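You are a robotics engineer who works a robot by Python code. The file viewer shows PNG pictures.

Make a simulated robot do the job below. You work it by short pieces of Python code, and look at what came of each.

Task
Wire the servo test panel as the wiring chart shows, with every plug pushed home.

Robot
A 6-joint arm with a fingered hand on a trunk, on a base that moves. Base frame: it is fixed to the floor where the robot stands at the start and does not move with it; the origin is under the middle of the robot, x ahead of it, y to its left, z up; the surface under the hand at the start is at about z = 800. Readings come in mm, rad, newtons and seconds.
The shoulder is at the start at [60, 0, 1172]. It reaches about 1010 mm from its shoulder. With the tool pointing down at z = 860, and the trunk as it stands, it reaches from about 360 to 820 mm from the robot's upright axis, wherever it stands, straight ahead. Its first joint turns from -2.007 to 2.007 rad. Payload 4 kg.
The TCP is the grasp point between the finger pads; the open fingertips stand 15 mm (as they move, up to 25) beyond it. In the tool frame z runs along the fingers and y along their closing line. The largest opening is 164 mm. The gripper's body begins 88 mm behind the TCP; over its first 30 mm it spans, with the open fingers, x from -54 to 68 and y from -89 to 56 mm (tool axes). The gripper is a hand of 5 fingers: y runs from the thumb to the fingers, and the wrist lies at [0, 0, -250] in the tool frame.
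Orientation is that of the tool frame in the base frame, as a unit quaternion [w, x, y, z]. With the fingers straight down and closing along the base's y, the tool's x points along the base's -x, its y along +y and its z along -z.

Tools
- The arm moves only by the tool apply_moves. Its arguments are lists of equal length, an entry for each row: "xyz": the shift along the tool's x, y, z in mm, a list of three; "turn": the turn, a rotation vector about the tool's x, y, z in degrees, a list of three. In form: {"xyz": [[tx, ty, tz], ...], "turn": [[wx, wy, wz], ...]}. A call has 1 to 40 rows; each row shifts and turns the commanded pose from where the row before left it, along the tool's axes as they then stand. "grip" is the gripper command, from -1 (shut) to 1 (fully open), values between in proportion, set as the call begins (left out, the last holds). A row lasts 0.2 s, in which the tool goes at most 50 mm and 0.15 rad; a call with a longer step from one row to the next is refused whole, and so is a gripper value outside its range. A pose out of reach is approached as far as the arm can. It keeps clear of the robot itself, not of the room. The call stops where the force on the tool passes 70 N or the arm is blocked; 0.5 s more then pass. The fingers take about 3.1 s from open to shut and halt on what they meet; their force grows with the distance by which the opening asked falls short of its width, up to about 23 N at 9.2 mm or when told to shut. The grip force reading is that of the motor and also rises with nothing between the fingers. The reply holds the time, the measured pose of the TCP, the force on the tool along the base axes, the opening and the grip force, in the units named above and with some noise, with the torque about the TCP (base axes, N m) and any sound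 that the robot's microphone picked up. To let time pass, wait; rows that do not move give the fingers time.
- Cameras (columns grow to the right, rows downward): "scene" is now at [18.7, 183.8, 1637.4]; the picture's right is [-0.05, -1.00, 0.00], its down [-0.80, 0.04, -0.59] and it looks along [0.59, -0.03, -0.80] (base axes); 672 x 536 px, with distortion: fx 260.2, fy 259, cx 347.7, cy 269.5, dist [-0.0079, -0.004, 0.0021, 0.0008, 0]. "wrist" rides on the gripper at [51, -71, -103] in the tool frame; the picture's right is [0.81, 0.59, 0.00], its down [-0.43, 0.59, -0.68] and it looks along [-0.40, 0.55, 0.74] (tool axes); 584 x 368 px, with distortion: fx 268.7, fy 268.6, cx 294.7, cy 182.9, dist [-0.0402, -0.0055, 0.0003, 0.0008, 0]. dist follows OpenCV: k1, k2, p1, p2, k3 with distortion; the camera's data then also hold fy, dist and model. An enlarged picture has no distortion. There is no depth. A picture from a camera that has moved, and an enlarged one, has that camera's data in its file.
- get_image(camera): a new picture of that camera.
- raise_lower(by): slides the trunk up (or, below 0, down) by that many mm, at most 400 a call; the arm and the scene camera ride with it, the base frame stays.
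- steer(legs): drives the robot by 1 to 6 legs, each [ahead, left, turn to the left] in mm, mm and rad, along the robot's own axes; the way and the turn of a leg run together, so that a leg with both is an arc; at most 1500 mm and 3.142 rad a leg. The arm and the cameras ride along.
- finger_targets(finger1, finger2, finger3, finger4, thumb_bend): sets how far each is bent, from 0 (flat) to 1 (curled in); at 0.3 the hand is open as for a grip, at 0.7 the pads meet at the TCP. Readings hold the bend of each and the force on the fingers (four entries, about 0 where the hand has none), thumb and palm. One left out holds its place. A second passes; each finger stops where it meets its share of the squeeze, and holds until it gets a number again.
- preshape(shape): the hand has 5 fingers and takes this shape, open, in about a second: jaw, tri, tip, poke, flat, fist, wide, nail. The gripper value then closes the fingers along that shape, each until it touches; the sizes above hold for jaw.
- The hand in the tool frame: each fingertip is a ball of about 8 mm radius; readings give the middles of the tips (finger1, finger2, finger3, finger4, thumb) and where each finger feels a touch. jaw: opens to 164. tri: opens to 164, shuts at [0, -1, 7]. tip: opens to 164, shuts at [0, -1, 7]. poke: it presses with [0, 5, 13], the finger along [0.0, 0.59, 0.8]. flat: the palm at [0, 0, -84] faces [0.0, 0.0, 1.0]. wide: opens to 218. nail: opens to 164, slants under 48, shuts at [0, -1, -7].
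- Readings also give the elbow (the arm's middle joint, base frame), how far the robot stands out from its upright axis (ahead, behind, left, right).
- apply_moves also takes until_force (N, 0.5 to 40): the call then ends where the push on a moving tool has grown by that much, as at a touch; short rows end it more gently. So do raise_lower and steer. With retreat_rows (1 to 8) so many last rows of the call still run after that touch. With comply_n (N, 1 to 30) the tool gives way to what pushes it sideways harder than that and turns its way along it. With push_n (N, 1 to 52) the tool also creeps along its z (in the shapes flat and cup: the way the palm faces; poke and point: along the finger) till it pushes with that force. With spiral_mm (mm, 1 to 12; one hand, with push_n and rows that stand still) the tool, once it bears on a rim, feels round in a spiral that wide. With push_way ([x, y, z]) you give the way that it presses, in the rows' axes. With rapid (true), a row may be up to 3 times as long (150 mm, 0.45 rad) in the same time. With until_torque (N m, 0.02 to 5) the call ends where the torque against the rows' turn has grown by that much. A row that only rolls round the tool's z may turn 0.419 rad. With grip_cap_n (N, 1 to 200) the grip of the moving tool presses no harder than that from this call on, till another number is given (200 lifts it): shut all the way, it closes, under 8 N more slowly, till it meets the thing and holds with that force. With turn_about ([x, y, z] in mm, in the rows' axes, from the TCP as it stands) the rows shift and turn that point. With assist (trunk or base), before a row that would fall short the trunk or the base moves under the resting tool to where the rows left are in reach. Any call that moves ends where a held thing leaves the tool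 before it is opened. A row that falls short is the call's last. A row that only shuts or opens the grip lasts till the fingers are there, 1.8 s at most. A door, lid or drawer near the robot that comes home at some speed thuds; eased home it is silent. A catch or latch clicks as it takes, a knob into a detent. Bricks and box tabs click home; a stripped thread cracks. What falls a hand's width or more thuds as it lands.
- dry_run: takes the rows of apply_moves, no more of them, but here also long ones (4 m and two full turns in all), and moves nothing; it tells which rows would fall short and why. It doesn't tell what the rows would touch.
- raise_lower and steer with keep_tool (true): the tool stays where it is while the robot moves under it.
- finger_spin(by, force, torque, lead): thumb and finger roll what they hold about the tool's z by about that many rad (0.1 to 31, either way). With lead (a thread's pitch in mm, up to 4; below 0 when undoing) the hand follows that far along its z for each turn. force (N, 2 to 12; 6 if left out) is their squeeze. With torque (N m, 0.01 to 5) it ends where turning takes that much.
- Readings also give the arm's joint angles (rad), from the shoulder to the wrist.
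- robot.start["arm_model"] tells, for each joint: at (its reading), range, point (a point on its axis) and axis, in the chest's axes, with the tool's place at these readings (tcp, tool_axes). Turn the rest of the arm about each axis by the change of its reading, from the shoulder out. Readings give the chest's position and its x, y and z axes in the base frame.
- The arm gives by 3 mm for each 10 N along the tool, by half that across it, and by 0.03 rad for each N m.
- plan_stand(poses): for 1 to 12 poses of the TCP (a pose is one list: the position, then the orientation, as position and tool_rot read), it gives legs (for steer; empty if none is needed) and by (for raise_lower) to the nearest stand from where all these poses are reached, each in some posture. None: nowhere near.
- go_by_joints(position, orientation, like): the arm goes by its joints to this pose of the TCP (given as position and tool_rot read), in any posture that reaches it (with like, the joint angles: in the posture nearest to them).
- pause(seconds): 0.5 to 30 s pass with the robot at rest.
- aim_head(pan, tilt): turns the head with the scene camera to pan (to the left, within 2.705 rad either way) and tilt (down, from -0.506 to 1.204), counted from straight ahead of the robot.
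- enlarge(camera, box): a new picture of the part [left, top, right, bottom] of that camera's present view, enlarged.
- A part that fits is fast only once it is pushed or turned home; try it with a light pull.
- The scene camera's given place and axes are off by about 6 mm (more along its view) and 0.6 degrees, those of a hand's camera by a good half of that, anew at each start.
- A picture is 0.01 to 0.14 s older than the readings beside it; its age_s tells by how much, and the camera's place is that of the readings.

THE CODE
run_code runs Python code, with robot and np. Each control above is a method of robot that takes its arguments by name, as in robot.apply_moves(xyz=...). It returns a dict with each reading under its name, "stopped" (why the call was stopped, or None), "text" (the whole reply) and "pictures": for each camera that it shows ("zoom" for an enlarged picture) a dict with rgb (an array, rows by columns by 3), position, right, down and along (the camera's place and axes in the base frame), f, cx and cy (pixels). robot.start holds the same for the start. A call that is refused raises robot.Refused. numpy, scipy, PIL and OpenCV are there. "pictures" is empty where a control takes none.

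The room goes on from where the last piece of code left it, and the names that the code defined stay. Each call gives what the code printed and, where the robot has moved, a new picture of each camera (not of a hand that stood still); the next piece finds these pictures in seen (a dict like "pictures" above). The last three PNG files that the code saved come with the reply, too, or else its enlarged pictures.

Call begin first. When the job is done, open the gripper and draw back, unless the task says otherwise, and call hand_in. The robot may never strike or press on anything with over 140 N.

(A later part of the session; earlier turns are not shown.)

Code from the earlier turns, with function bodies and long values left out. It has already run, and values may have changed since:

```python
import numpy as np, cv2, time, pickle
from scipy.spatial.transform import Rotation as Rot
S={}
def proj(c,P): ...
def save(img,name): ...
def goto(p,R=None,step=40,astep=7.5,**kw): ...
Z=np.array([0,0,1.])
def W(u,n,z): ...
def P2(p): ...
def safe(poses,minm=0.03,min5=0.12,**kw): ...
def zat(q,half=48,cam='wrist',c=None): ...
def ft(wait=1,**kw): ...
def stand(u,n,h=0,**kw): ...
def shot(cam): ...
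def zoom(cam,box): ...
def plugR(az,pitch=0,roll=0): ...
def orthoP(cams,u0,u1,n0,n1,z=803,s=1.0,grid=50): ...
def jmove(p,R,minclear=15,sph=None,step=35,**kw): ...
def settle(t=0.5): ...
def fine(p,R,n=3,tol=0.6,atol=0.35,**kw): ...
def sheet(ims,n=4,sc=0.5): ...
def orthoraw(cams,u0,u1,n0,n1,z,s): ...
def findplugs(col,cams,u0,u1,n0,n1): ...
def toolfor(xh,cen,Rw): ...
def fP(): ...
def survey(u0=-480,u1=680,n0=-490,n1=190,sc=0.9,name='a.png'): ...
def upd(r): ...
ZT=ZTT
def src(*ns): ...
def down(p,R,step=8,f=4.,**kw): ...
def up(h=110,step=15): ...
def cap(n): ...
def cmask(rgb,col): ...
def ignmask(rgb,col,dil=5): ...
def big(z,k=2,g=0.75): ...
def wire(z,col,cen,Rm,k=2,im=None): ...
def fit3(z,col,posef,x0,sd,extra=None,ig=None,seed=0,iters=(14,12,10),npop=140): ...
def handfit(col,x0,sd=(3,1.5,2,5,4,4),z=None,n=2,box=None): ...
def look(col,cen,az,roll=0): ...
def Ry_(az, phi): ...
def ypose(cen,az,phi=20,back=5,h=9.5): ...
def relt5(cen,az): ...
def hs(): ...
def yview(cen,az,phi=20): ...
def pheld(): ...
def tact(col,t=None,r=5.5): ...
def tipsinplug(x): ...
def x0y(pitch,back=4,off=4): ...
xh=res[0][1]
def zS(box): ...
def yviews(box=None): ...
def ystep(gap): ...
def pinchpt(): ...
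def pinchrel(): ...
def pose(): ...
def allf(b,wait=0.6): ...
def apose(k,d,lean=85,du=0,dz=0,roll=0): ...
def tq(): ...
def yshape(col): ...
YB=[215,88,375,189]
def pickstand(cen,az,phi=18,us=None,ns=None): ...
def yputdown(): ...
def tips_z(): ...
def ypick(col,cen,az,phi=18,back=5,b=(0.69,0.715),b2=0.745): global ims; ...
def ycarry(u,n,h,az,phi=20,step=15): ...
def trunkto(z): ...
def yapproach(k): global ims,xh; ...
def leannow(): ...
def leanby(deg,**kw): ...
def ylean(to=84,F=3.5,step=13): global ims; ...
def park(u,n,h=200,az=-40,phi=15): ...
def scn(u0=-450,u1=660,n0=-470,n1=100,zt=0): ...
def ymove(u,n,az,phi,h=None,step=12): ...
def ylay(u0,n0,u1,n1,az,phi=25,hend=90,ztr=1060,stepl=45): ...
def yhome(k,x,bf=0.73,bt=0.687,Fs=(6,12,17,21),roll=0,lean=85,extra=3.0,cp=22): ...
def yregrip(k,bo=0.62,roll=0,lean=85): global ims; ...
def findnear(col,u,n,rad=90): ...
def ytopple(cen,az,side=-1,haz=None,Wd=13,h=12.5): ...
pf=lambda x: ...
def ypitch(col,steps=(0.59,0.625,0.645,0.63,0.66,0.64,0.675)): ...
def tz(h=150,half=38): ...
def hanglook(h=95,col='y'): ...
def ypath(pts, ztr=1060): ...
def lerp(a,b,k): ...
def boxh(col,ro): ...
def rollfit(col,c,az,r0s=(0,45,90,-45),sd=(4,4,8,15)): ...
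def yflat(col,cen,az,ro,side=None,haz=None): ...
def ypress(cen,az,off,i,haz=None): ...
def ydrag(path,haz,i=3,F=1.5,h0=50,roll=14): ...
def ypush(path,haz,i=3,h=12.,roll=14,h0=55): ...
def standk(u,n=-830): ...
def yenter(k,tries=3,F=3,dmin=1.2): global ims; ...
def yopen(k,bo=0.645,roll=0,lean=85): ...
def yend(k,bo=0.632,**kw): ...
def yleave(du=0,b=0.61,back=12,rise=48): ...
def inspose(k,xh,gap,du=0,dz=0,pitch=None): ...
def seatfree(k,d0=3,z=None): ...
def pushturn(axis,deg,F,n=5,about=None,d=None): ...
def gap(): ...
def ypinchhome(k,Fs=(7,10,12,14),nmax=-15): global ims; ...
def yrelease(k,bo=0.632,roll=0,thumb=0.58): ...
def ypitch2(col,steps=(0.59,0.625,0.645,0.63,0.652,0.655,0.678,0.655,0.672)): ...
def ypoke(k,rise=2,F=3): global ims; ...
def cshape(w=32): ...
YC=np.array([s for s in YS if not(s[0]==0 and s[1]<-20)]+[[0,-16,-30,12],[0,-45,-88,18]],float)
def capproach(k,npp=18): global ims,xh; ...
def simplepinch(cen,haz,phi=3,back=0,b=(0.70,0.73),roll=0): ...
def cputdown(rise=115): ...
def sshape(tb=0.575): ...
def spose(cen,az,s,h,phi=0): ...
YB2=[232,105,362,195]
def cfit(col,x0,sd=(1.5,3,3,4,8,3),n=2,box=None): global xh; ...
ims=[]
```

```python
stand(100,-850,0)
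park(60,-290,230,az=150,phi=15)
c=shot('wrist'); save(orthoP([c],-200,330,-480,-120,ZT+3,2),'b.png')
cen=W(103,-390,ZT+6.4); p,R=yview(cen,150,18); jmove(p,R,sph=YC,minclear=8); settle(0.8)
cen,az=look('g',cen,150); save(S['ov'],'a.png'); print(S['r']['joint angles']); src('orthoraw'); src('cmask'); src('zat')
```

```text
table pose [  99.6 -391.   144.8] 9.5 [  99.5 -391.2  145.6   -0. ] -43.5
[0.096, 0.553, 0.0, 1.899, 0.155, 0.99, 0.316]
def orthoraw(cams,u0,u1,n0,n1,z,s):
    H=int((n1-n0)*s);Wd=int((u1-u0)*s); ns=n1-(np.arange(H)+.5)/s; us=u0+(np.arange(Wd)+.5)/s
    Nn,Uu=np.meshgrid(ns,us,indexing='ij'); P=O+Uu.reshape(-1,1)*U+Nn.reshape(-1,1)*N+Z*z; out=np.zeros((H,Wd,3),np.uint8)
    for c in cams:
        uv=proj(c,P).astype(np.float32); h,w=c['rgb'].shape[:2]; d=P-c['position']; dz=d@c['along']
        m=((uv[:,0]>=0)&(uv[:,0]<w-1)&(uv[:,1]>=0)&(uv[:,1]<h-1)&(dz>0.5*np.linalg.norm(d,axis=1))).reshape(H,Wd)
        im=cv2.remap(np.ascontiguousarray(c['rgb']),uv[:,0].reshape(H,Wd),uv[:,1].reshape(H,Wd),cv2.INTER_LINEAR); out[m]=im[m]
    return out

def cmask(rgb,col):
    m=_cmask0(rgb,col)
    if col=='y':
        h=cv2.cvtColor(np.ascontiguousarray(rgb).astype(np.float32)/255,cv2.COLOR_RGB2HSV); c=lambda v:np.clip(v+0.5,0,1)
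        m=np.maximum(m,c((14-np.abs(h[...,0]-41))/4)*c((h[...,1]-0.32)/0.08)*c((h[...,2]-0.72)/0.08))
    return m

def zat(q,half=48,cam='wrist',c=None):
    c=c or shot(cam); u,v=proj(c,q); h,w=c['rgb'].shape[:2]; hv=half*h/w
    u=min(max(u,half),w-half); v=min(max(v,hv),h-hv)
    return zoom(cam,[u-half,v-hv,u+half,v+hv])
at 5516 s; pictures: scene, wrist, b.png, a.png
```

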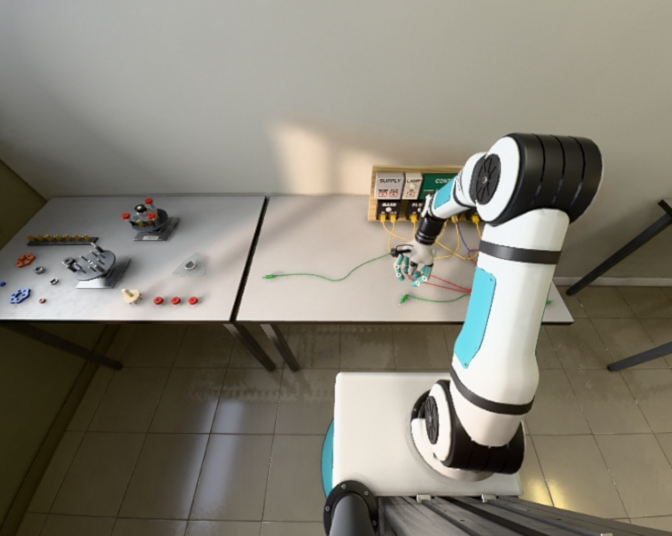

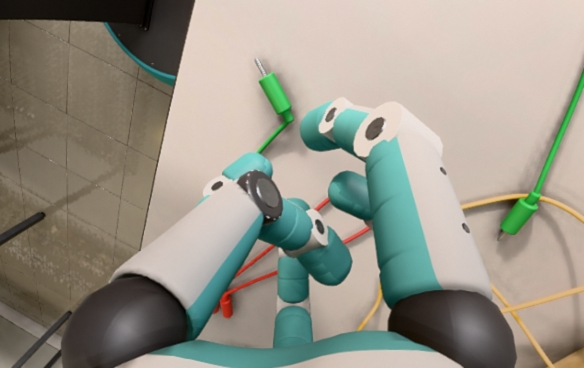

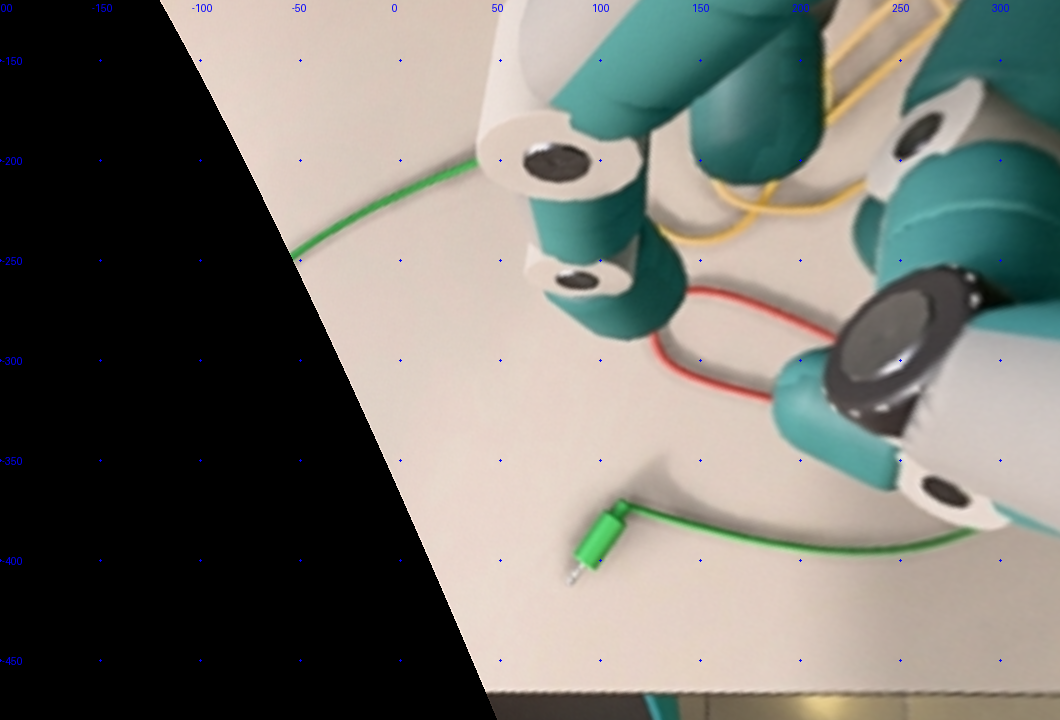

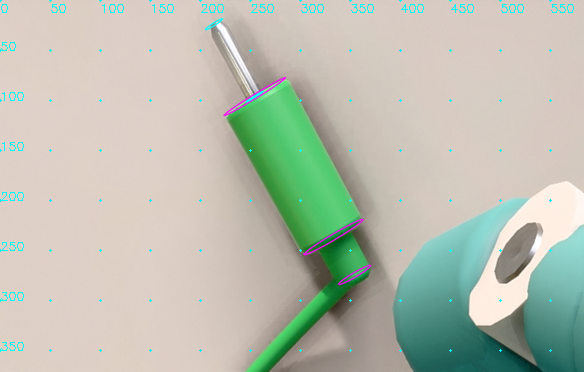

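```python
def cordat(col,u,n,az,phi=12,move=True,half=22):
    q=W(u,n,ZT+1.6)
    if move:
        p,R=yview(q,az,phi); jmove(p-Z*20+plugR(az)[:,1]*6,R,sph=YC,minclear=8); settle(0.8)
    z=zat(q,70); s=5; im=orthoraw([z],u-half,u+half,n-half,n+half,ZT+1.6,s); M=cmask(im,col)>0.5
    nl,lab,st,ce=cv2.connectedComponentsWithStats(M.astype(np.uint8)); best=None
    for i in range(1,nl):
        if st[i,4]<600: continue
        ys,xs=np.nonzero(lab==i); P=np.c_[u-half+(xs+.5)/s,n+half-(ys+.5)/s]; d=np.hypot(P[:,0]-u,P[:,1]-n)
        if best is None or d.min()<best[0]: best=(d.min(),P,P[d.argmin()])
    _,P,c=best
    for it in range(2):
        Q=P[np.hypot(*(P-c).T)<10]; c=Q.mean(0); w,v=np.linalg.eigh(np.cov(Q.T)); t=v[:,1]
    nr=np.array([-t[1],t[0]]); a=np.array([-np.sin(np.radians(az)),np.cos(np.radians(az))]); nr=nr if nr@a>0 else -nr
    azc=float(np.degrees(np.arctan2(-nr[0],nr[1]))); azc=az+(azc-az+180)%360-180
    cv2.circle(im,(int((c[0]-u+half)*s),int((n+half-c[1])*s)),4,(0,0,255),-1); S['cordim']=cv2.resize(im,(368,368))
    print('cord',c.round(1),'normal az',round(azc,1),'width',round(float(np.sqrt(12*w[0])),1)); return W(c[0],c[1],ZT),azc
def touchdown(f=0.5,n=12,st=0.8):
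    for k in range(n):
        if fP()[1]>f: return True
        goto(S['p']-Z*st); settle(0.5)
    return False
def cclose(b1=0.695,b2=0.725):
    for k in range(4):
        if fP()[1]<0.4: break
        goto(S['p']+Z*0.8); settle(0.5)
    goto(S['p']+Z*0.6); cap(5); ft(finger1=b1,finger4=b1,wait=0.5); print('light',tips_z()[[0,3]].round(1),fP(),S['r']['finger forces'],gap())
    touchdown(2.0,4,0.6); print('seat',tips_z()[[0,3]].round(1),fP(),S['r']['finger forces'],gap())
    cap(200); ft(finger1=b2,finger4=b2,wait=0.5); print('firm',tips_z()[[0,3]].round(1),fP(),S['r']['finger forces'],gap())
def cpinch(col,cen,az,phi=8,back=4.5,view=True):
    global ims
    S['holding']=True
    if view:
        p,R=yview(cen,az,18); jmove(p,R,sph=YC,minclear=8); settle(0.8); cen,az=look(col,cen,az); ims.append(S['ov'])
    p,R=ypose(cen,az,phi,back,h=10.5); safe([(p+Z*35,R)]); down(p+Z*8,R); fine(p+Z*3.5,R,n=2,tol=0.8)
    ft(finger1=0.67,finger4=0.67,wait=0.5); touchdown(); print('down',relt5(cen,az)[:4],S['r']['finger forces'])
    if max(tips_z()[[0,3]])>13 or max(S['r']['finger forces'][1:3])>0.8: raise Exception('not on table')
    cclose(); up(9,3); settle(); print(hs(),gap())
    if not pheld(): return False
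    ims.append(cfit(col,x0y(phi,back+1.5,2.7),sd=(1.5,2,2,4,5,3),box=YB)); return True
ims=[]
cq,azc=cordat('r',172,-316,165); ims.append(np.pad(S['cordim'],((0,0),(0,216),(0,0))))
ok=cpinch('g',cen,az); print(ok); sheet(ims,2,1)
```

```text
cord [ 171.6 -316.9] normal az 165.7 width 3.7
table pose [ 100.4 -389.6  144.8] 10.1 [ 100.1 -389.9  145.6    0. ] -43.7
down [[-3.9, -13.4, 9.6], [-30.4, -15.7, 18.7], [-29.8, 16.3, 18.3], [-2.6, 13.7, 8.6]] [0.4, 0.1, 0.0, 2.4, 0.0, 0.0]
light [11.8 11.5] [0.4 1.8 0.3] [1.5, 0.0, 0.1, 1.6, 0.1, 0.1] 23.1
seat [11.8 11.5] [0.2 2.1 0.2] [1.5, 0.0, 0.1, 1.6, 0.0, 0.1] 23.1
firm [11.8 11.3] [-0.8  6.  -0.5] [8.3, 0.0, 0.1, 7.9, 0.0, 0.1] 21.0
b[0.69, 0.66, 0.66, 0.68, 1.0] f[5.4, 0.0, 0.0, 5.4, 0.0] tips[[9.4, -2.8, 6.7], [15.8, 21.2, -7.1], [-16.2, 20.8, -6.7], [-11.6, -1.5, 7.1], [-0.4, 28.6, -39.0]] touch[[-3.9, 1.0, 3.3], None, None, [5.9, -1.4, 2.8], None] 21.0
xh [-0.2 -9.2 14.7 -1.1 10.5  0. ] -17.4 [[-7.6, -9.7, 6.7], [-33.5, -16.6, 15.9], [-33.7, 15.4, 15.6], [-9.2, 11.3, 6.1], [-46.9, -0.7, 45.9]]
True
at 5540 s; pictures: scene, wrist, a.png
```

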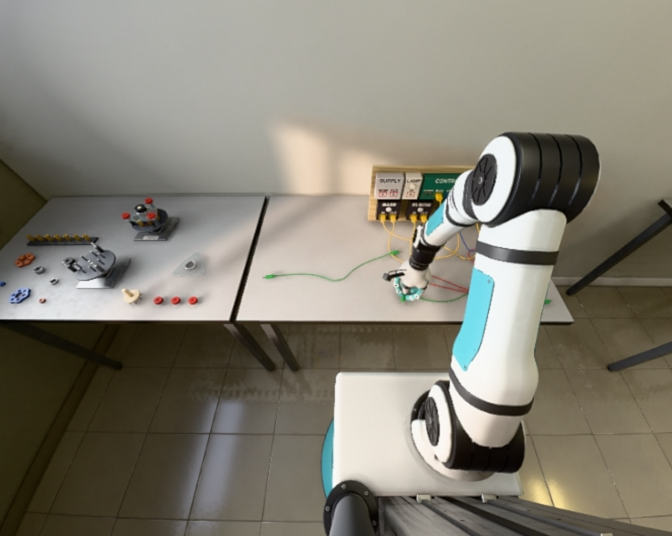

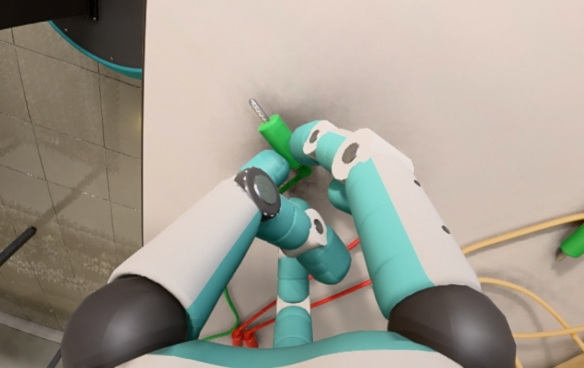

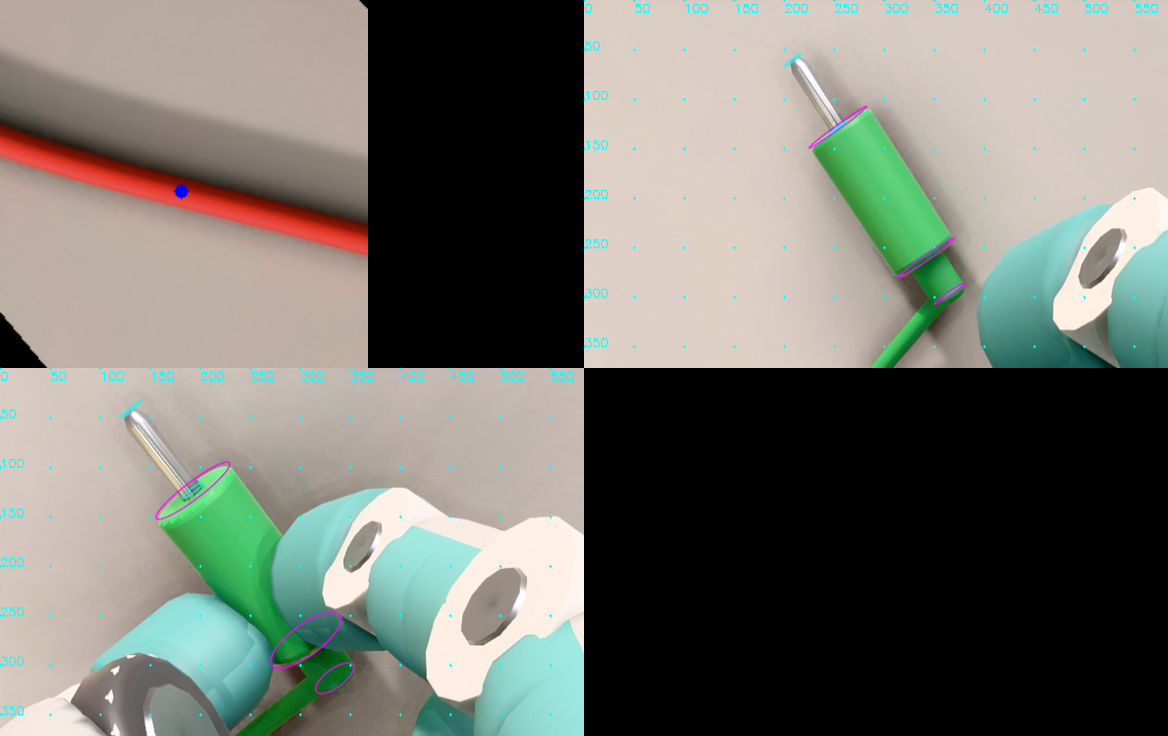

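```python
def oncord(cq,azc,sc=-12.0,D=3.5):
    tl=np.degrees(np.arcsin(D/(14-sc))); Rw=plugR(azc,-tl); return cq+Z*D-Rw@np.array([sc,0,-6.4]),Rw
def layoncord(col,cq,azc,hc=9):
    global ims
    c,Rw=oncord(cq,azc); p,R=toolfor(xh,c,Rw)
    up(6,3); jmove(p+Z*hc,R,sph=YC,step=8,minclear=-3); settle(); print('over',P2(S['p']).round(),pheld(),gap())
    if not pheld(): return False
    ims.append(cfit(col,xh,sd=(1,1.5,1.5,3,4,3),box=YB,n=1)); p,R=toolfor(xh,c,Rw)
    fine(p+Z*3,R,n=3,tol=0.7,step=2); touchdown(0.6,9); print('set',tips_z()[[0,3]].round(1),fP(),gap())
    ft(finger1=0.66,finger4=0.66,wait=0.6); print(S['r']['finger forces'],fP()); return True
def restfit(col,cq,azc,box=None):
    z=zoom('wrist',box or YB); c0,Rw=oncord(cq,azc); q=P2(c0)
    def pf(x):
        Rm=plugR(x[2],-x[3]); c=W(x[0],x[1],ZT+6.4*np.cos(np.radians(x[3]))+14*np.sin(np.radians(abs(x[3])))+x[4]); return c,Rm
    S['f1m']=None; ig=ignmask(z['rgb'],col,7)
    res=sorted([fit3(z,col,pf,[q[0],q[1],azc,6,0],[2.5,2.5,5,5,0.7],None,ig,seed=s,iters=(10,8,6),npop=100) for s in range(2)],key=lambda r:r[1]); x,c=res[0]
    cen,Rm=pf(x); S['ov']=wire(z,col,cen,Rm,k=1); a=plugR(x[2])[:,0]
    print('rest',x.round(1),round(c,1),'cord at s',round(float((cq-cen)@a),1),[r[0].round(1).tolist() for r in res[1:]]); return cen,x[2],x[3]
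ims=[]
if layoncord('g',cq,azc):
    cen,az,tl=restfit('g',cq,azc); ims.append(S['ov'])
sheet(ims,2,1)
```

```text
STOPPED stopped in row 11: the held thing left the tool; the commanded pose is now the measured one
over [ 154. -333.  831.] False 11.0
Traceback (most recent call last):
  File "code382", line 22, in <module>
    sheet(ims,2,1)
    ~~~~~^^^^^^^^^
  File "code65", line 15, in sheet
    save(np.vstack([np.hstack(ims[i:i+n]) for i in range(0,len(ims),n)]),'a.png')
         ~~~~~~~~~^^^^^^^^^^^^^^^^^^^^^^^^^^^^^^^^^^^^^^^^^^^^^^^^^^^^^^
ValueError: need at least one array to concatenate
at 5545 s; pictures: scene, wrist
```

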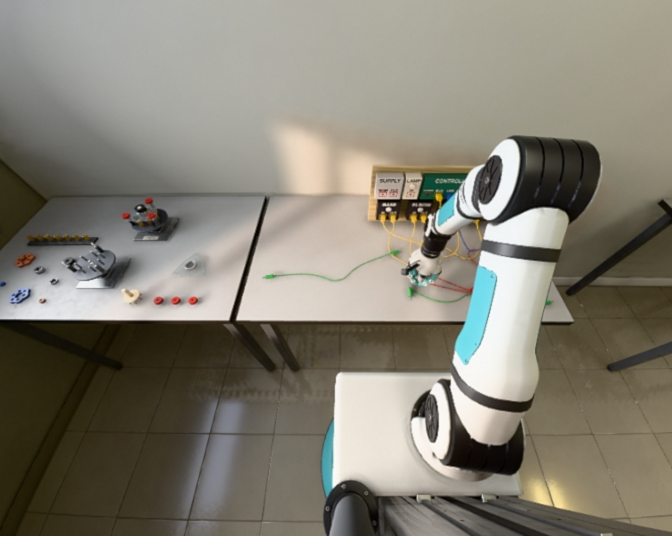

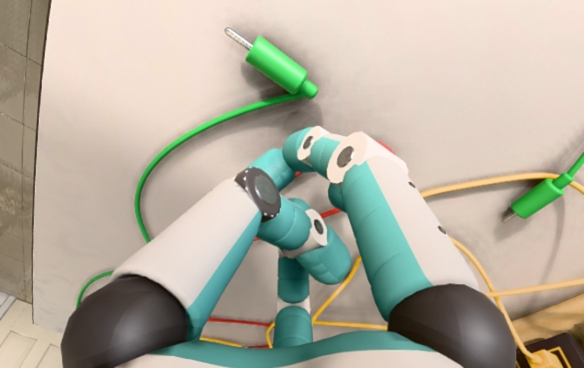

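```python
ft(finger1=0.645,finger4=0.645,wait=0.6); up(45,8); settle()
c=shot('wrist'); L=findplugs('g',[c],80,200,-420,-320); print(L)
z=zat(W(L[0][0],L[0][1],ZT+6.4),70); save(big(z,2),'a.png'); save(orthoP([c,z],60,300,-470,-280,ZT+5,4),'b.png')
```

```text
[(127.5, -357.5, 72.0, 10.3)]
at 5549 s; pictures: scene, wrist, a.png, b.png
```

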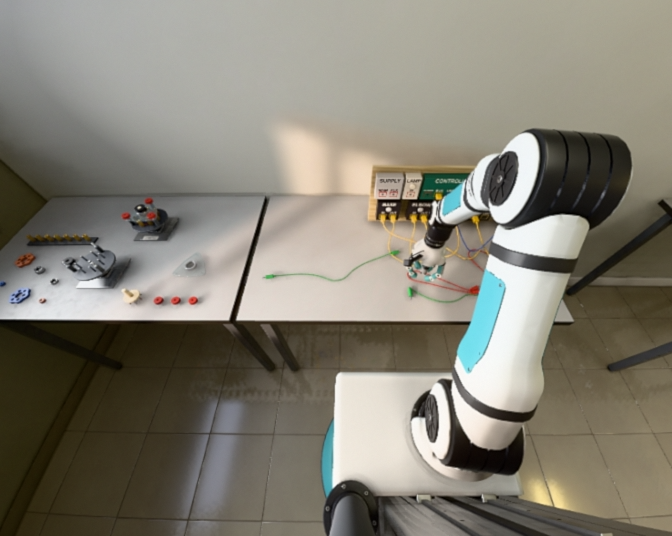

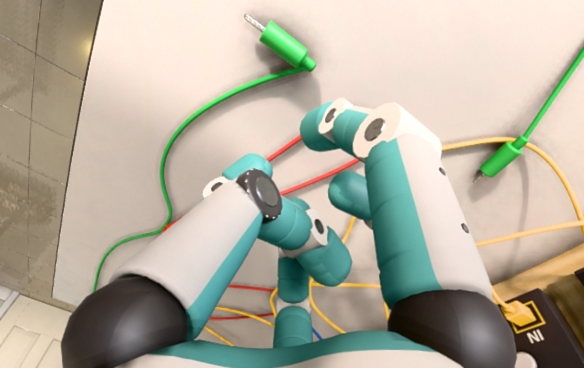

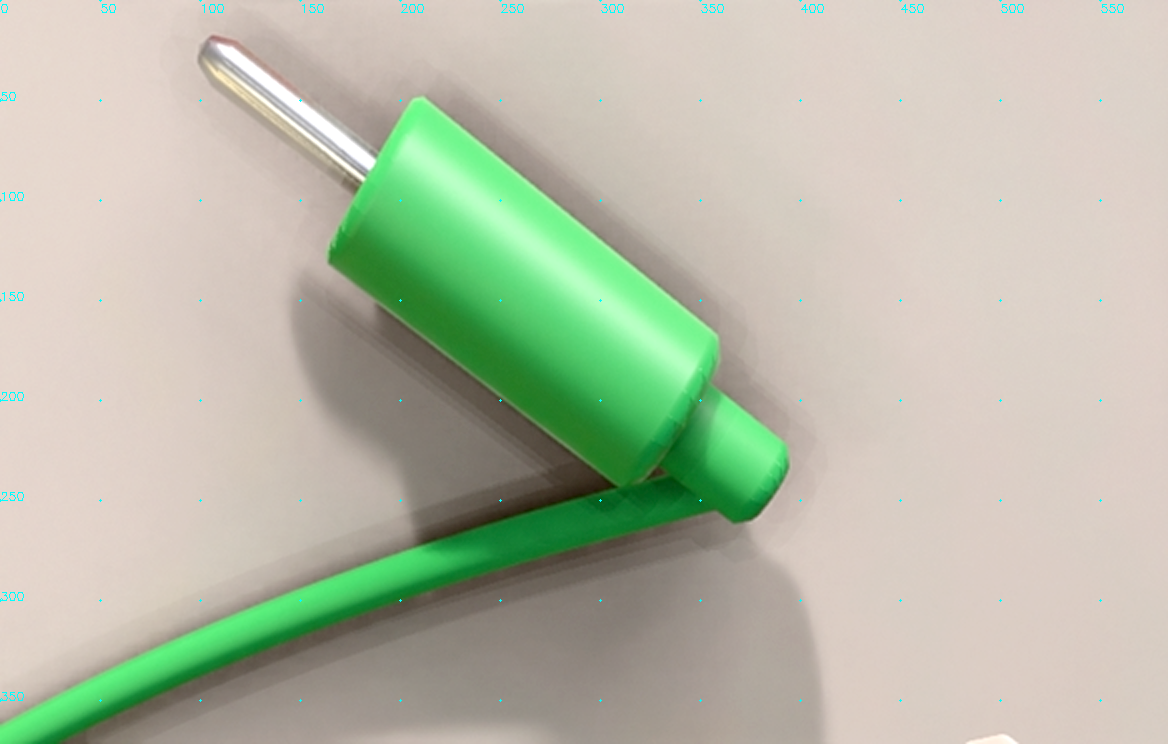

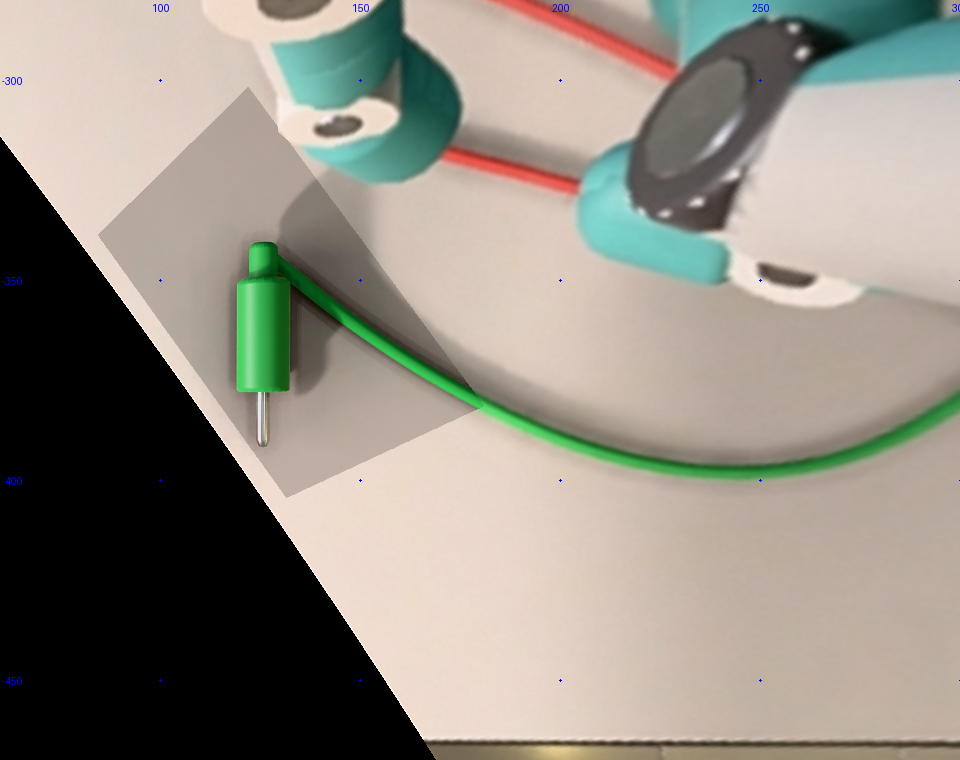

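```python
def cpinch(col,cen,az,phi=0,back=1.5,view=True,lean=27,b=(0.70,0.73),Fl=5):
    global ims
    S['holding']=True; cap(200)
    if view:
        p,R=yview(cen,az,18); jmove(p,R,sph=YC,minclear=8); settle(0.8); cen,az=look(col,cen,az); ims.append(S['ov']); S['last']=(cen,az)
    p,R=ypose(cen,az,phi,back,h=9); safe([(p+Z*35,R)]); down(p+Z*8,R); fine(p+Z*3.5,R,n=2,tol=0.8)
    ft(finger1=0.666,finger4=0.666,wait=0.5)
    t=np.array(relt5(cen,az)); e=(t[0,1]+t[3,1])/2
    if abs(e)>0.7: goto(S['p']-plugR(az)[:,1]*e); settle(0.5)
    touchdown(); print('down',relt5(cen,az)[::3],S['r']['finger forces'],fP())
    if max(tips_z()[[0,3]])>12 or max(S['r']['finger forces'][1:3])>0.8: raise Exception('not on table')
    if fP()[1]>1.5: goto(S['p']+Z*0.5); settle(0.5)
    for x in b:
        ft(finger1=x,finger4=x,wait=0.5); print('shut',relt5(cen,az)[::3],fP(),S['r']['finger forces'],gap())
    ims.append(cfit(col,x0y(phi,back+1.5,2.5),sd=(1.5,2,1.5,4,2,3),box=YB,n=1))
    if lean:
        c=S['p']+S['R']@pinchpt(); ax_=-plugR(az)[:,1]; Rt=Ry_(az,lean); rv=Rot.from_matrix(Rt@S['R'].T).as_rotvec(degrees=True); n=10; R=S['R']
        r=upd(robot.apply_moves(xyz=[[0,0,0]]*n,turn=[(R.T@rv/n).tolist()]*n,turn_about=pinchpt().tolist(),push_n=Fl,push_way=(R.T@-Z).tolist())); settle(0.5)
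        print('leaned',r['stopped'],tips_z().round(1),fP(),S['r']['finger forces'],gap())
    up(9,3); settle(); print(hs(),gap())
    if not pheld(): return False
    ims.append(cfit(col,x0y(lean*0.7,back+1.5,2.5),sd=(1.5,2,2,4,6,3),box=YB)); return True
park(200,-330,220,az=-120,phi=10); cshape(32)
stand(830,-840,0); park(640,-330,170,az=-80,phi=10)
cen,az=findnear('g',590,-408,rad=40)
ims=[]
try: ok=cpinch('g',cen,az); print(ok)
except Exception as e: print('EXC',e)
sheet(ims,2,1)
```

```text
b[0.64, 0.68, 0.68, 0.64, 1.0] f[0.0, 0.0, 0.0, 0.1, 0.0] tips[[19.9, -7.1, 7.1], [14.4, 19.1, -7.8], [-13.9, 19.0, -8.1], [-19.5, -5.8, 6.1], [-0.3, 28.0, -39.3]] touch[None, None, None, None, None]
[(590.4, -408.9, -78.0, 21.1)]
table pose [ 586.9 -405.   -75.8] 2.1 [ 587.  -405.   -75.6   -0.1] -50.3
down [[-1.2, -17.8, 9.3], [-0.5, 13.0, 9.6]] [0.7, 0.0, 0.0, 2.1, 0.1, 0.0] [0.2 2.3 0. ]
shut [[-2.6, -11.8, 10.9], [-2.2, 10.4, 9.6]] [1.1 6.9 0.2] [4.6, 0.1, 0.0, 7.0, 0.1, 0.1] 22.2
shut [[-3.1, -11.5, 10.4], [-3.4, 11.3, 10.0]] [1.  4.9 0.5] [8.4, 0.0, 0.1, 10.3, 0.0, 0.0] 22.8
xh [-0.3 -5.2 11.5  0.5  2.2  0. ] -35.0 [[-2.6, -11.1, 3.5], [-25.2, -14.5, 18.3], [-24.8, 13.8, 18.6], [-2.8, 11.7, 3.0], [-35.7, 0.2, 50.6]]
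leaned None [11.8 16.5 16.9 11.7 41.6] [-1.1  4.4  0.6] [8.4, 0.0, 0.0, 10.3, 0.1, 0.0] 24.0
b[0.68, 0.68, 0.68, 0.67, 1.0] f[7.1, 0.0, 0.0, 7.1, 0.1] tips[[11.0, -2.5, 8.4], [14.4, 19.1, -7.8], [-13.9, 19.0, -8.1], [-12.3, -2.2, 8.3], [-0.2, 28.5, -40.5]] touch[[-5.7, 0.6, 1.2], None, None, [5.1, -0.1, 2.0], None] 23.3
xh [-0.4 -4.3 11.6  1.8 13.2 -0. ] -21.2 [[-2.9, -11.3, 2.7], [-27.7, -13.9, 13.6], [-26.8, 14.3, 13.9], [-2.5, 12.0, 2.8], [-43.9, 1.2, 43.2]]
True
at 5596 s; pictures: scene, wrist, a.png
```

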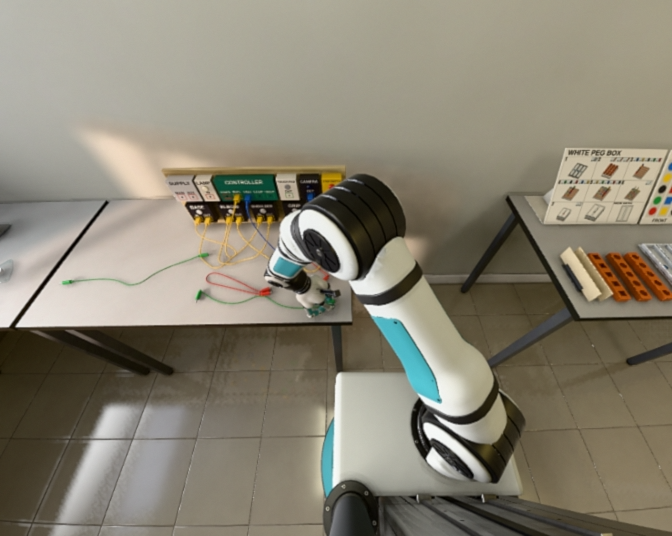

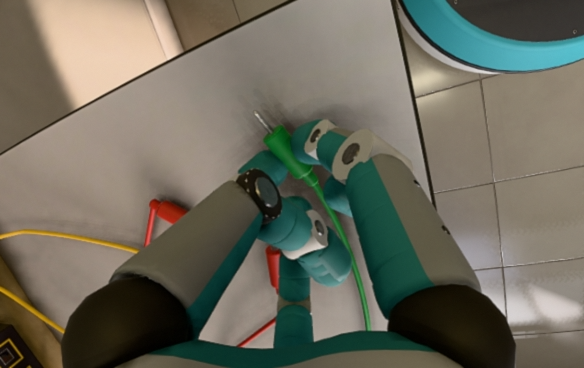

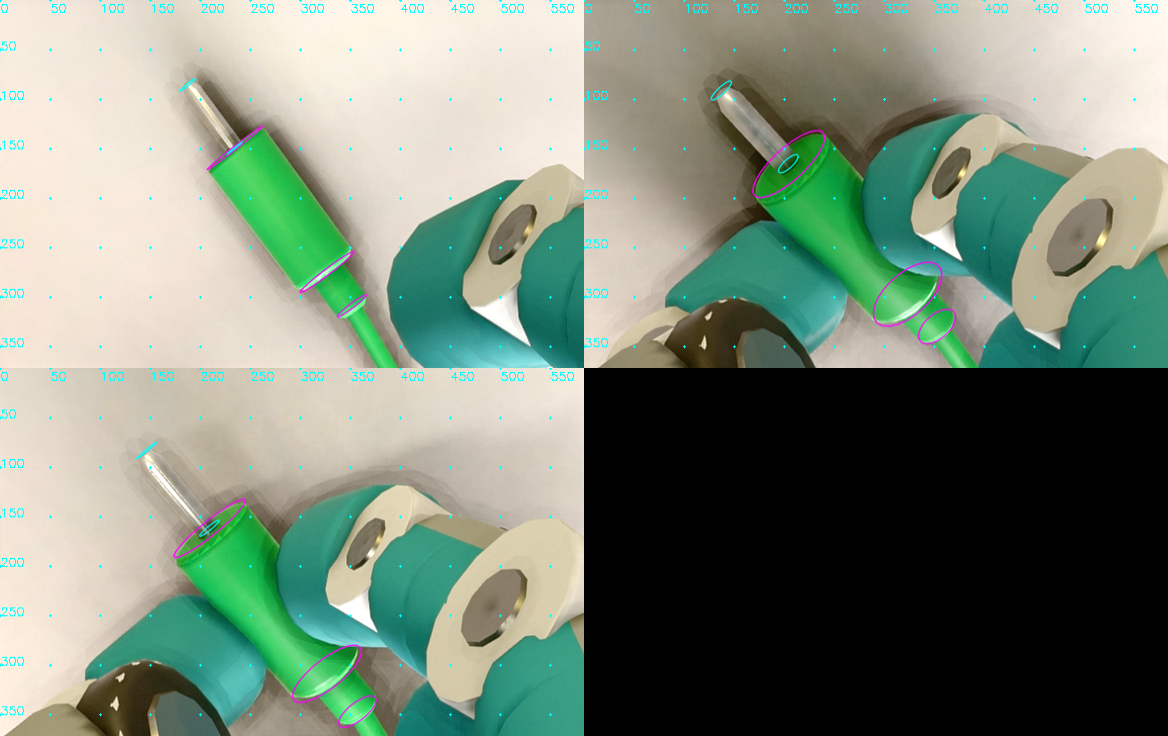

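```python
def tlean(az,lean,Fl,n=6):
    Rt=Ry_(az,lean); rv=Rot.from_matrix(Rt@S['R'].T).as_rotvec(degrees=True); R=S['R']
    r=upd(robot.apply_moves(xyz=[[0,0,0]]*n,turn=[(R.T@rv/n).tolist()]*n,turn_about=pinchpt().tolist(),push_n=Fl,push_way=(R.T@-Z).tolist())); settle(0.5)
    print('leaned',lean,r['stopped'],tips_z().round(1),fP(),S['r']['finger forces'],gap())
cen,az=S['last']; ims=[]
goto(S['p']-Z*14,step=1.5,until_force=2); tlean(az,27,8); tlean(az,33,8)
up(9,3); settle(); print(hs(),gap())
if pheld(): ims.append(cfit('g',x0y(20,3,2.5),sd=(1.5,2,2,4,6,3),box=YB)); sheet(ims,1,2)
```

```text
leaned 27 None [12.2 15.1 15.4 11.5 39.9] [0.4 8.4 0.5] [9.7, 0.0, 0.0, 13.4, 0.0, 0.0] 22.9
leaned 33 None [11.5 13.1 13.5 10.9 35.7] [-0.5  9.   0.3] [8.2, 2.6, 2.3, 8.5, 0.0, 0.0] 21.9
b[0.68, 0.68, 0.68, 0.67, 1.0] f[7.0, 0.0, 0.0, 6.9, 0.1] tips[[10.3, -4.0, 8.8], [14.4, 19.1, -7.8], [-14.1, 19.6, -8.0], [-11.6, -3.1, 9.0], [-0.2, 28.5, -40.5]] touch[[-4.7, 0.8, -0.2], None, None, [4.6, 0.3, 1.1], None] 21.9
xh [-1.2 -3.8 13.2  5.9 20.5  0. ] -31.1 [[-2.5, -11.3, 4.1], [-30.3, -12.5, 11.6], [-27.8, 15.9, 11.6], [-1.0, 10.6, 3.6], [-48.9, 4.1, 39.0]]
at 5604 s; pictures: scene, wrist, a.png
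```

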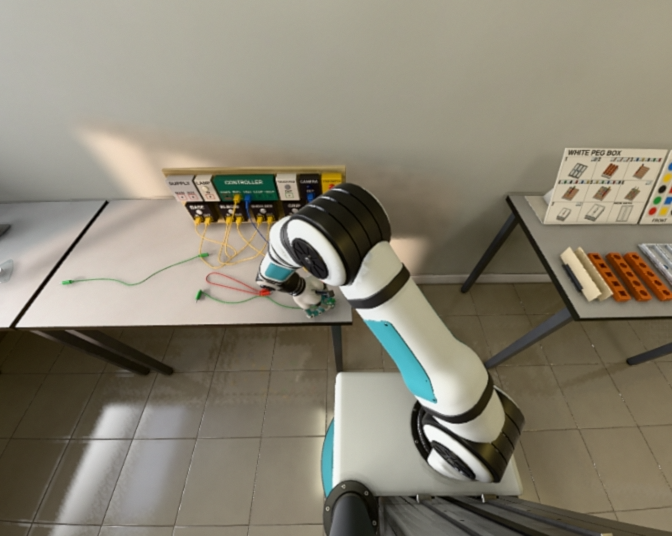

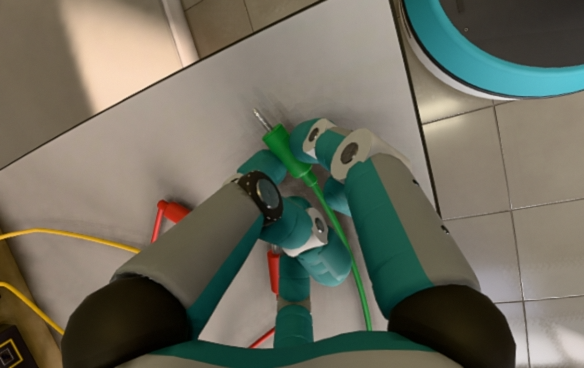

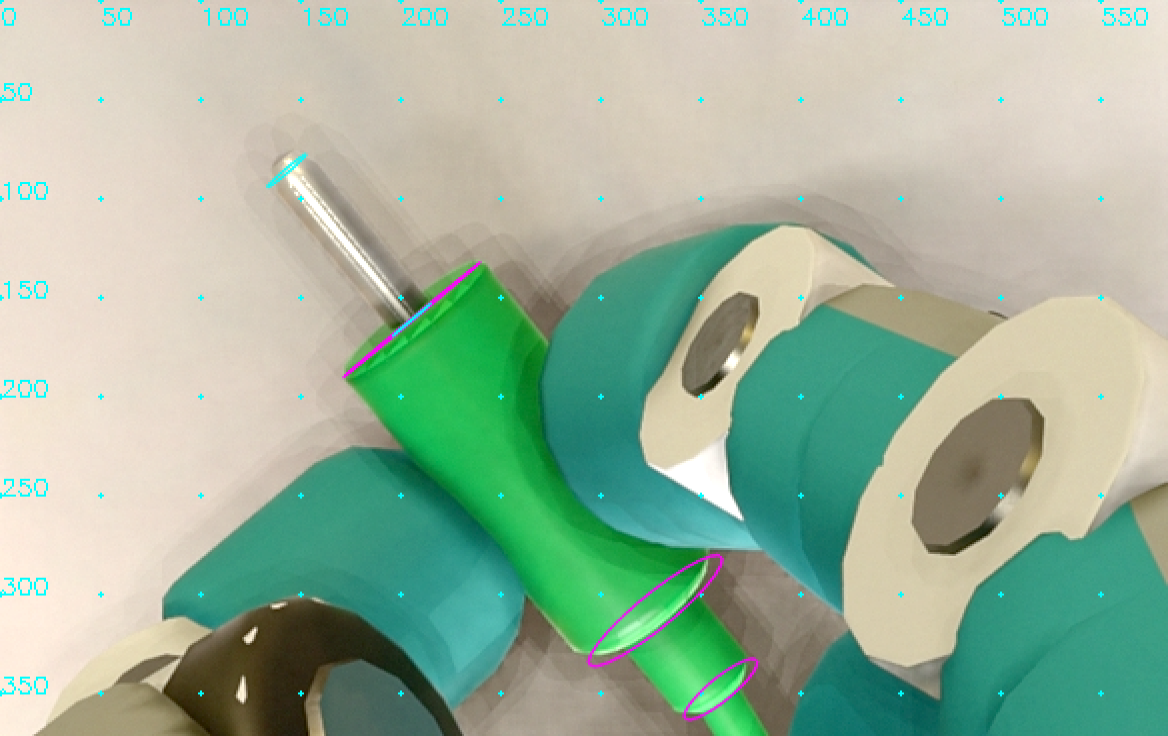

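```python
def pinchw(): return S['p']+S['R']@pinchpt()
def pinchto(q,R,step=8,**kw): return goto(np.array(q,float)-R@pinchpt(),R,step=step,astep=3,**kw)
def edgefit(az,rng=(8,60),lat=(-24,26)):
    c=pinchw(); a,l,_=plugR(az).T; z=zoom('wrist',[190,10,430,161]); pts=[]; ts=np.arange(*rng,0.25)
    for y in np.arange(*lat,2.):
        P=np.r_[c[:2],ZT]+ts[:,None]*a+y*l; uv=proj(z,P).astype(np.float32); h,w=z['rgb'].shape[:2]
        ok=(uv[:,0]>1)&(uv[:,0]<w-2)&(uv[:,1]>1)&(uv[:,1]<h-2)
        if ok.sum()<40: continue
        v=cv2.remap(z['rgb'],uv[ok,0][None],uv[ok,1][None],cv2.INTER_LINEAR)[0].astype(float); g=np.log(v.mean(1)+10); d=g[:-4]-g[4:]
        sat=(v.max(1)-v.min(1))/(v.max(1)+1); d[sat[:-4]>0.42]=0; d[sat[4:]>0.6]=0; i=d.argmax()
        if d[i]>0.2: pts.append((y,ts[ok][i+2]))
    pts=np.array(pts); best=None
    for i in range(len(pts)):
        for j in range(i+3,len(pts)):
            k=np.polyfit(pts[[i,j],0],pts[[i,j],1],1); m=np.abs(np.polyval(k,pts[:,0])-pts[:,1])<0.6
            if abs(k[0])<0.5 and(best is None or m.sum()>best.sum()): best=m
    k=np.polyfit(pts[best,0],pts[best,1],1); im=big(z,1)
    q=np.round(proj(z,[np.r_[c[:2],ZT]+np.polyval(k,y)*a+y*l for y in lat])).astype(int); cv2.line(im,tuple(q[0]),tuple(q[1]),(255,0,0),1); S['ov']=im
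    E=np.r_[c[:2],ZT]+k[1]*a; aze=az-np.degrees(np.arctan(k[0])); print('edge',P2(E).round(1),'az',round(aze,1),best.sum(),len(pts)); return E,aze
pinchto(W(632,-400,ZT+20),Ry_(-88,14)); settle(0.8); print(gap(),pheld())
E,aze=edgefit(-88); ims=[S['ov'],cfit('g',xh,sd=(1,1.5,1.5,3,4,3),box=YB,n=1)]; sheet(ims,2,1)
```

```text
21.9 True
edge [ 655.7 -399.   799.7] az -89.9 22 25
xh [-1.2 -4.6 13.3  4.1 15.8  0. ] -29.5 [[-2.6, -11.3, 4.2], [-29.6, -13.5, 13.9], [-28.1, 15.0, 13.9], [-1.8, 10.6, 3.8], [-46.4, 2.3, 42.8]]
at 5607 s; pictures: scene, wrist, a.png
```

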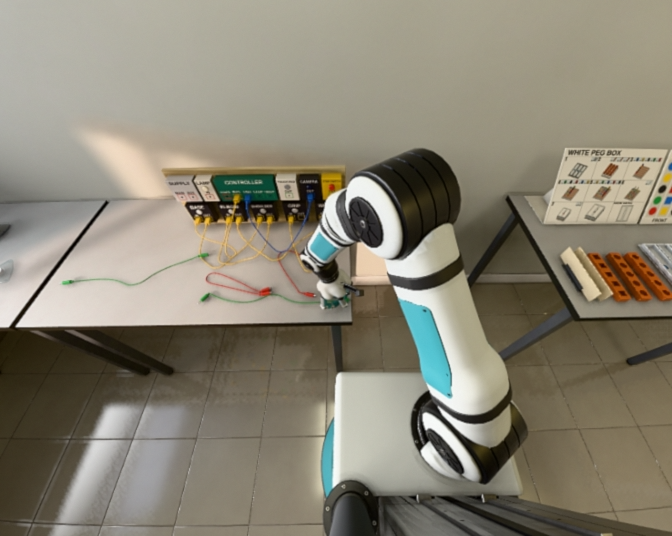

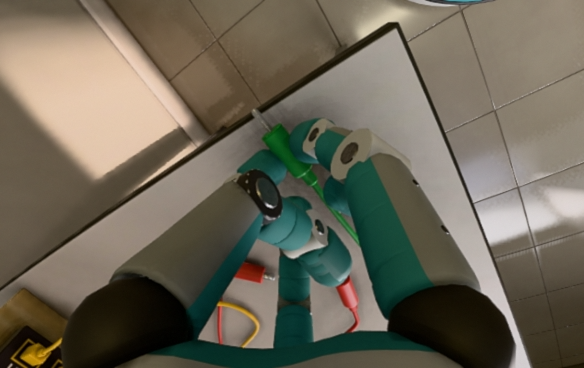

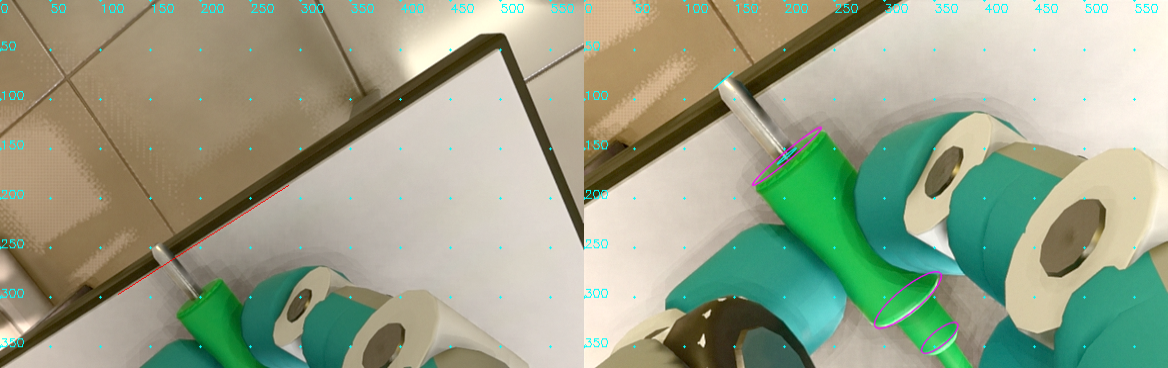

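```python
a=plugR(aze)[:,0]; R=Ry_(aze-xh[3],12); q=E+a*7.2
pinchto(q+Z*18,R); settle(); pinchto(q+Z*13,R,step=2); settle(0.6); print(P2(pinchw())-[0,0,ZT],fP())
ims=[]
for k in range(12):
    goto(S['p']-Z*1.0); settle(0.5); f=np.array(S['r'].get('mean force',S['r']['ft_force']))
    print((P2(pinchw())-[0,0,ZT]).round(1),round(f@a,1),round(f[2],1),S['r']['finger forces'],gap())
    if k in(3,6,9): ims.append(zoom('wrist',YB)['rgb'])
    if f[2]>12 or not pheld() or pinchw()[2]-ZT<4: break
ims.append(cfit('g',x0y(32,2,2),sd=(1.5,2,2.5,4,12,3),box=YB)); sheet(ims,2,1)
```

```text
[ 663.468 -399.817   11.486] [-0.1 -0.2  0.5]
[ 662.6 -399.5   11.1] -0.3 -0.4 [6.9, 0.1, 0.0, 6.7, 0.0, 0.0] 21.9
[ 663.2 -400.7   10.5] 0.2 -0.2 [6.9, 0.0, 0.1, 6.7, 0.0, 0.0] 21.9
[ 663.5 -400.1   10.5] 0.4 0.9 [7.2, 0.1, 0.0, 7.0, 0.0, 0.0] 21.9
[ 663.6 -400.1   10.2] 0.6 1.8 [7.6, 0.1, 0.0, 7.7, 0.0, 0.0] 21.9
[ 663.4 -399.1    9.3] 0.3 2.7 [7.8, 0.0, 0.1, 8.0, 0.0, 0.0] 21.9
[ 664.1 -399.6    8.2] 0.7 4.9 [8.8, 0.0, 0.1, 9.2, 0.1, 0.0] 21.9
[ 664.4 -399.9    9.5] 1.8 7.8 [9.9, 0.0, 0.1, 9.9, 0.0, 0.0] 21.8
[ 664.7 -399.9    9.2] 1.5 8.5 [10.0, 0.1, 0.0, 10.3, 0.0, 0.1] 21.8
[ 665.1 -400.3    6.5] 2.3 9.4 [10.8, 0.1, 0.0, 10.8, 0.1, 0.1] 22.7
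[ 665.5 -399.3    6.3] 2.1 9.1 [11.0, 0.0, 0.1, 10.9, 0.0, 0.0] 22.7
[ 668.  -400.     4.3] 3.7 7.5 [10.3, 0.1, 0.1, 10.4, 0.0, 0.0] 22.1
[ 666.8 -399.3    2.6] 3.8 7.9 [10.3, 0.1, 0.0, 10.5, 0.0, 0.0] 22.1
xh [-1.8 -6.6 11.7  2.5 55.2 -0. ] -28.7 [[-2.9, -11.3, 3.0], [-31.4, -14.9, -9.9], [-30.6, 13.6, -10.2], [-3.2, 10.8, -0.4], [-62.9, 1.1, 1.0]]
at 5625 s; pictures: scene, wrist, a.png
```

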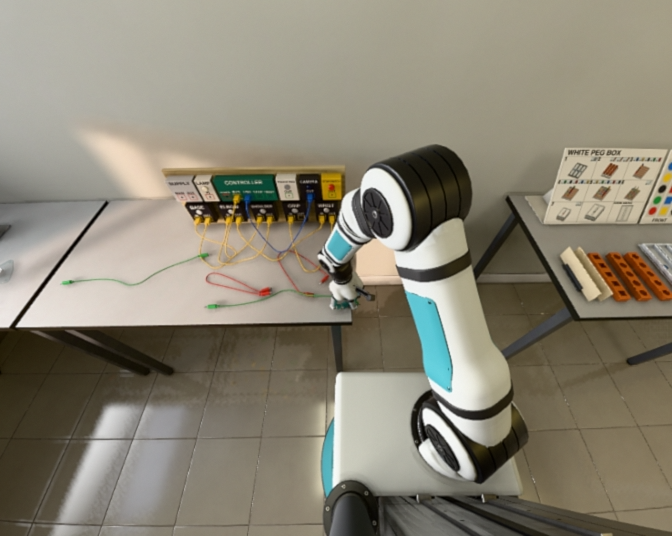

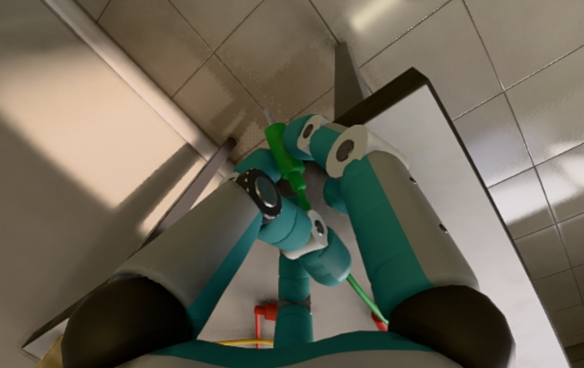

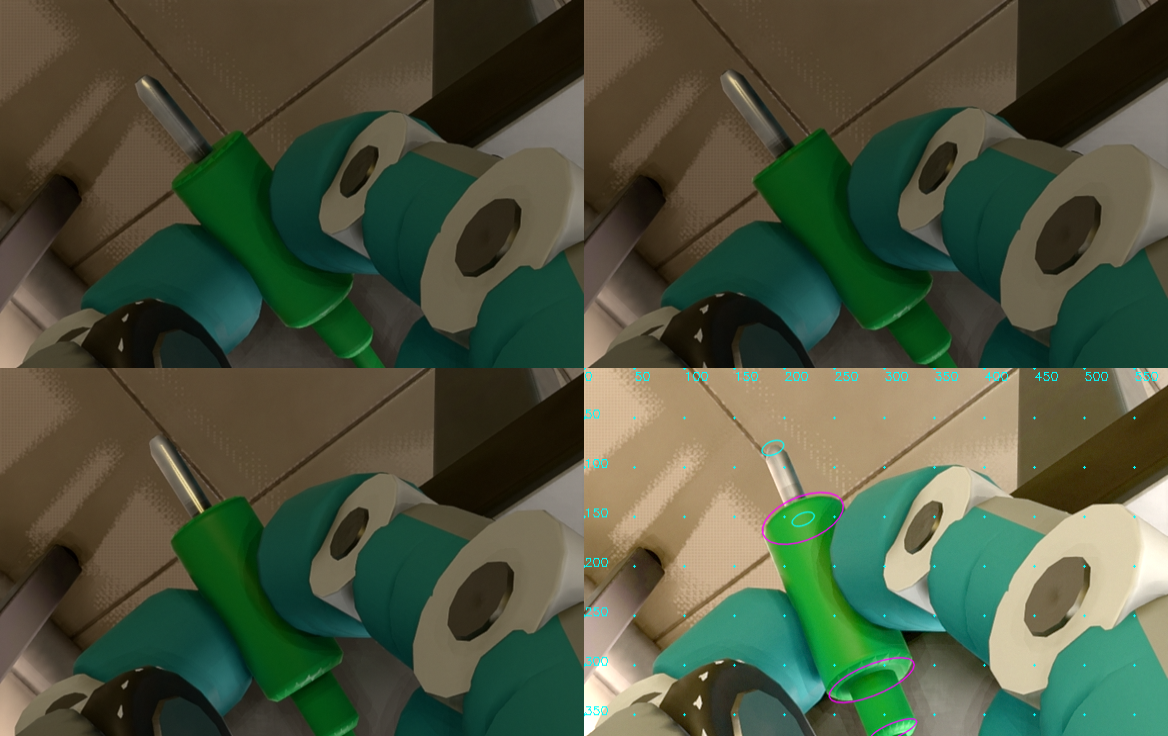

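```python
goto(S['p']+Z*8-a*1,step=1.5); goto(S['p']+Z*22,step=4); pinchto(W(610,-390,ZT+36),S['R']); settle(0.8); print(hs(),gap())
ims=[cfit('g',x0y(52,3,1.5),sd=(1.5,2,2.5,4,8,3),box=YB)]; sheet(ims,1,2)
```

```text
b[0.68, 0.68, 0.68, 0.66, 1.0] f[7.0, 0.0, 0.0, 6.8, 0.0] tips[[9.9, -4.9, 8.8], [14.4, 19.1, -7.8], [-14.1, 19.6, -8.0], [-13.3, -2.0, 10.0], [-0.2, 28.5, -40.5]] touch[[-5.5, 1.9, 0.2], None, None, [5.0, 1.0, -0.3], None] 23.2
xh [-1.7 -3.9 12.9  3.2 40.8 -0. ] -28.4 [[-2.6, -11.5, 3.8], [-31.8, -14.4, 0.6], [-30.7, 14.1, 0.5], [-2.7, 11.7, 1.0], [-59.4, 1.8, 19.2]]
at 5631 s; pictures: scene, wrist, a.png
```

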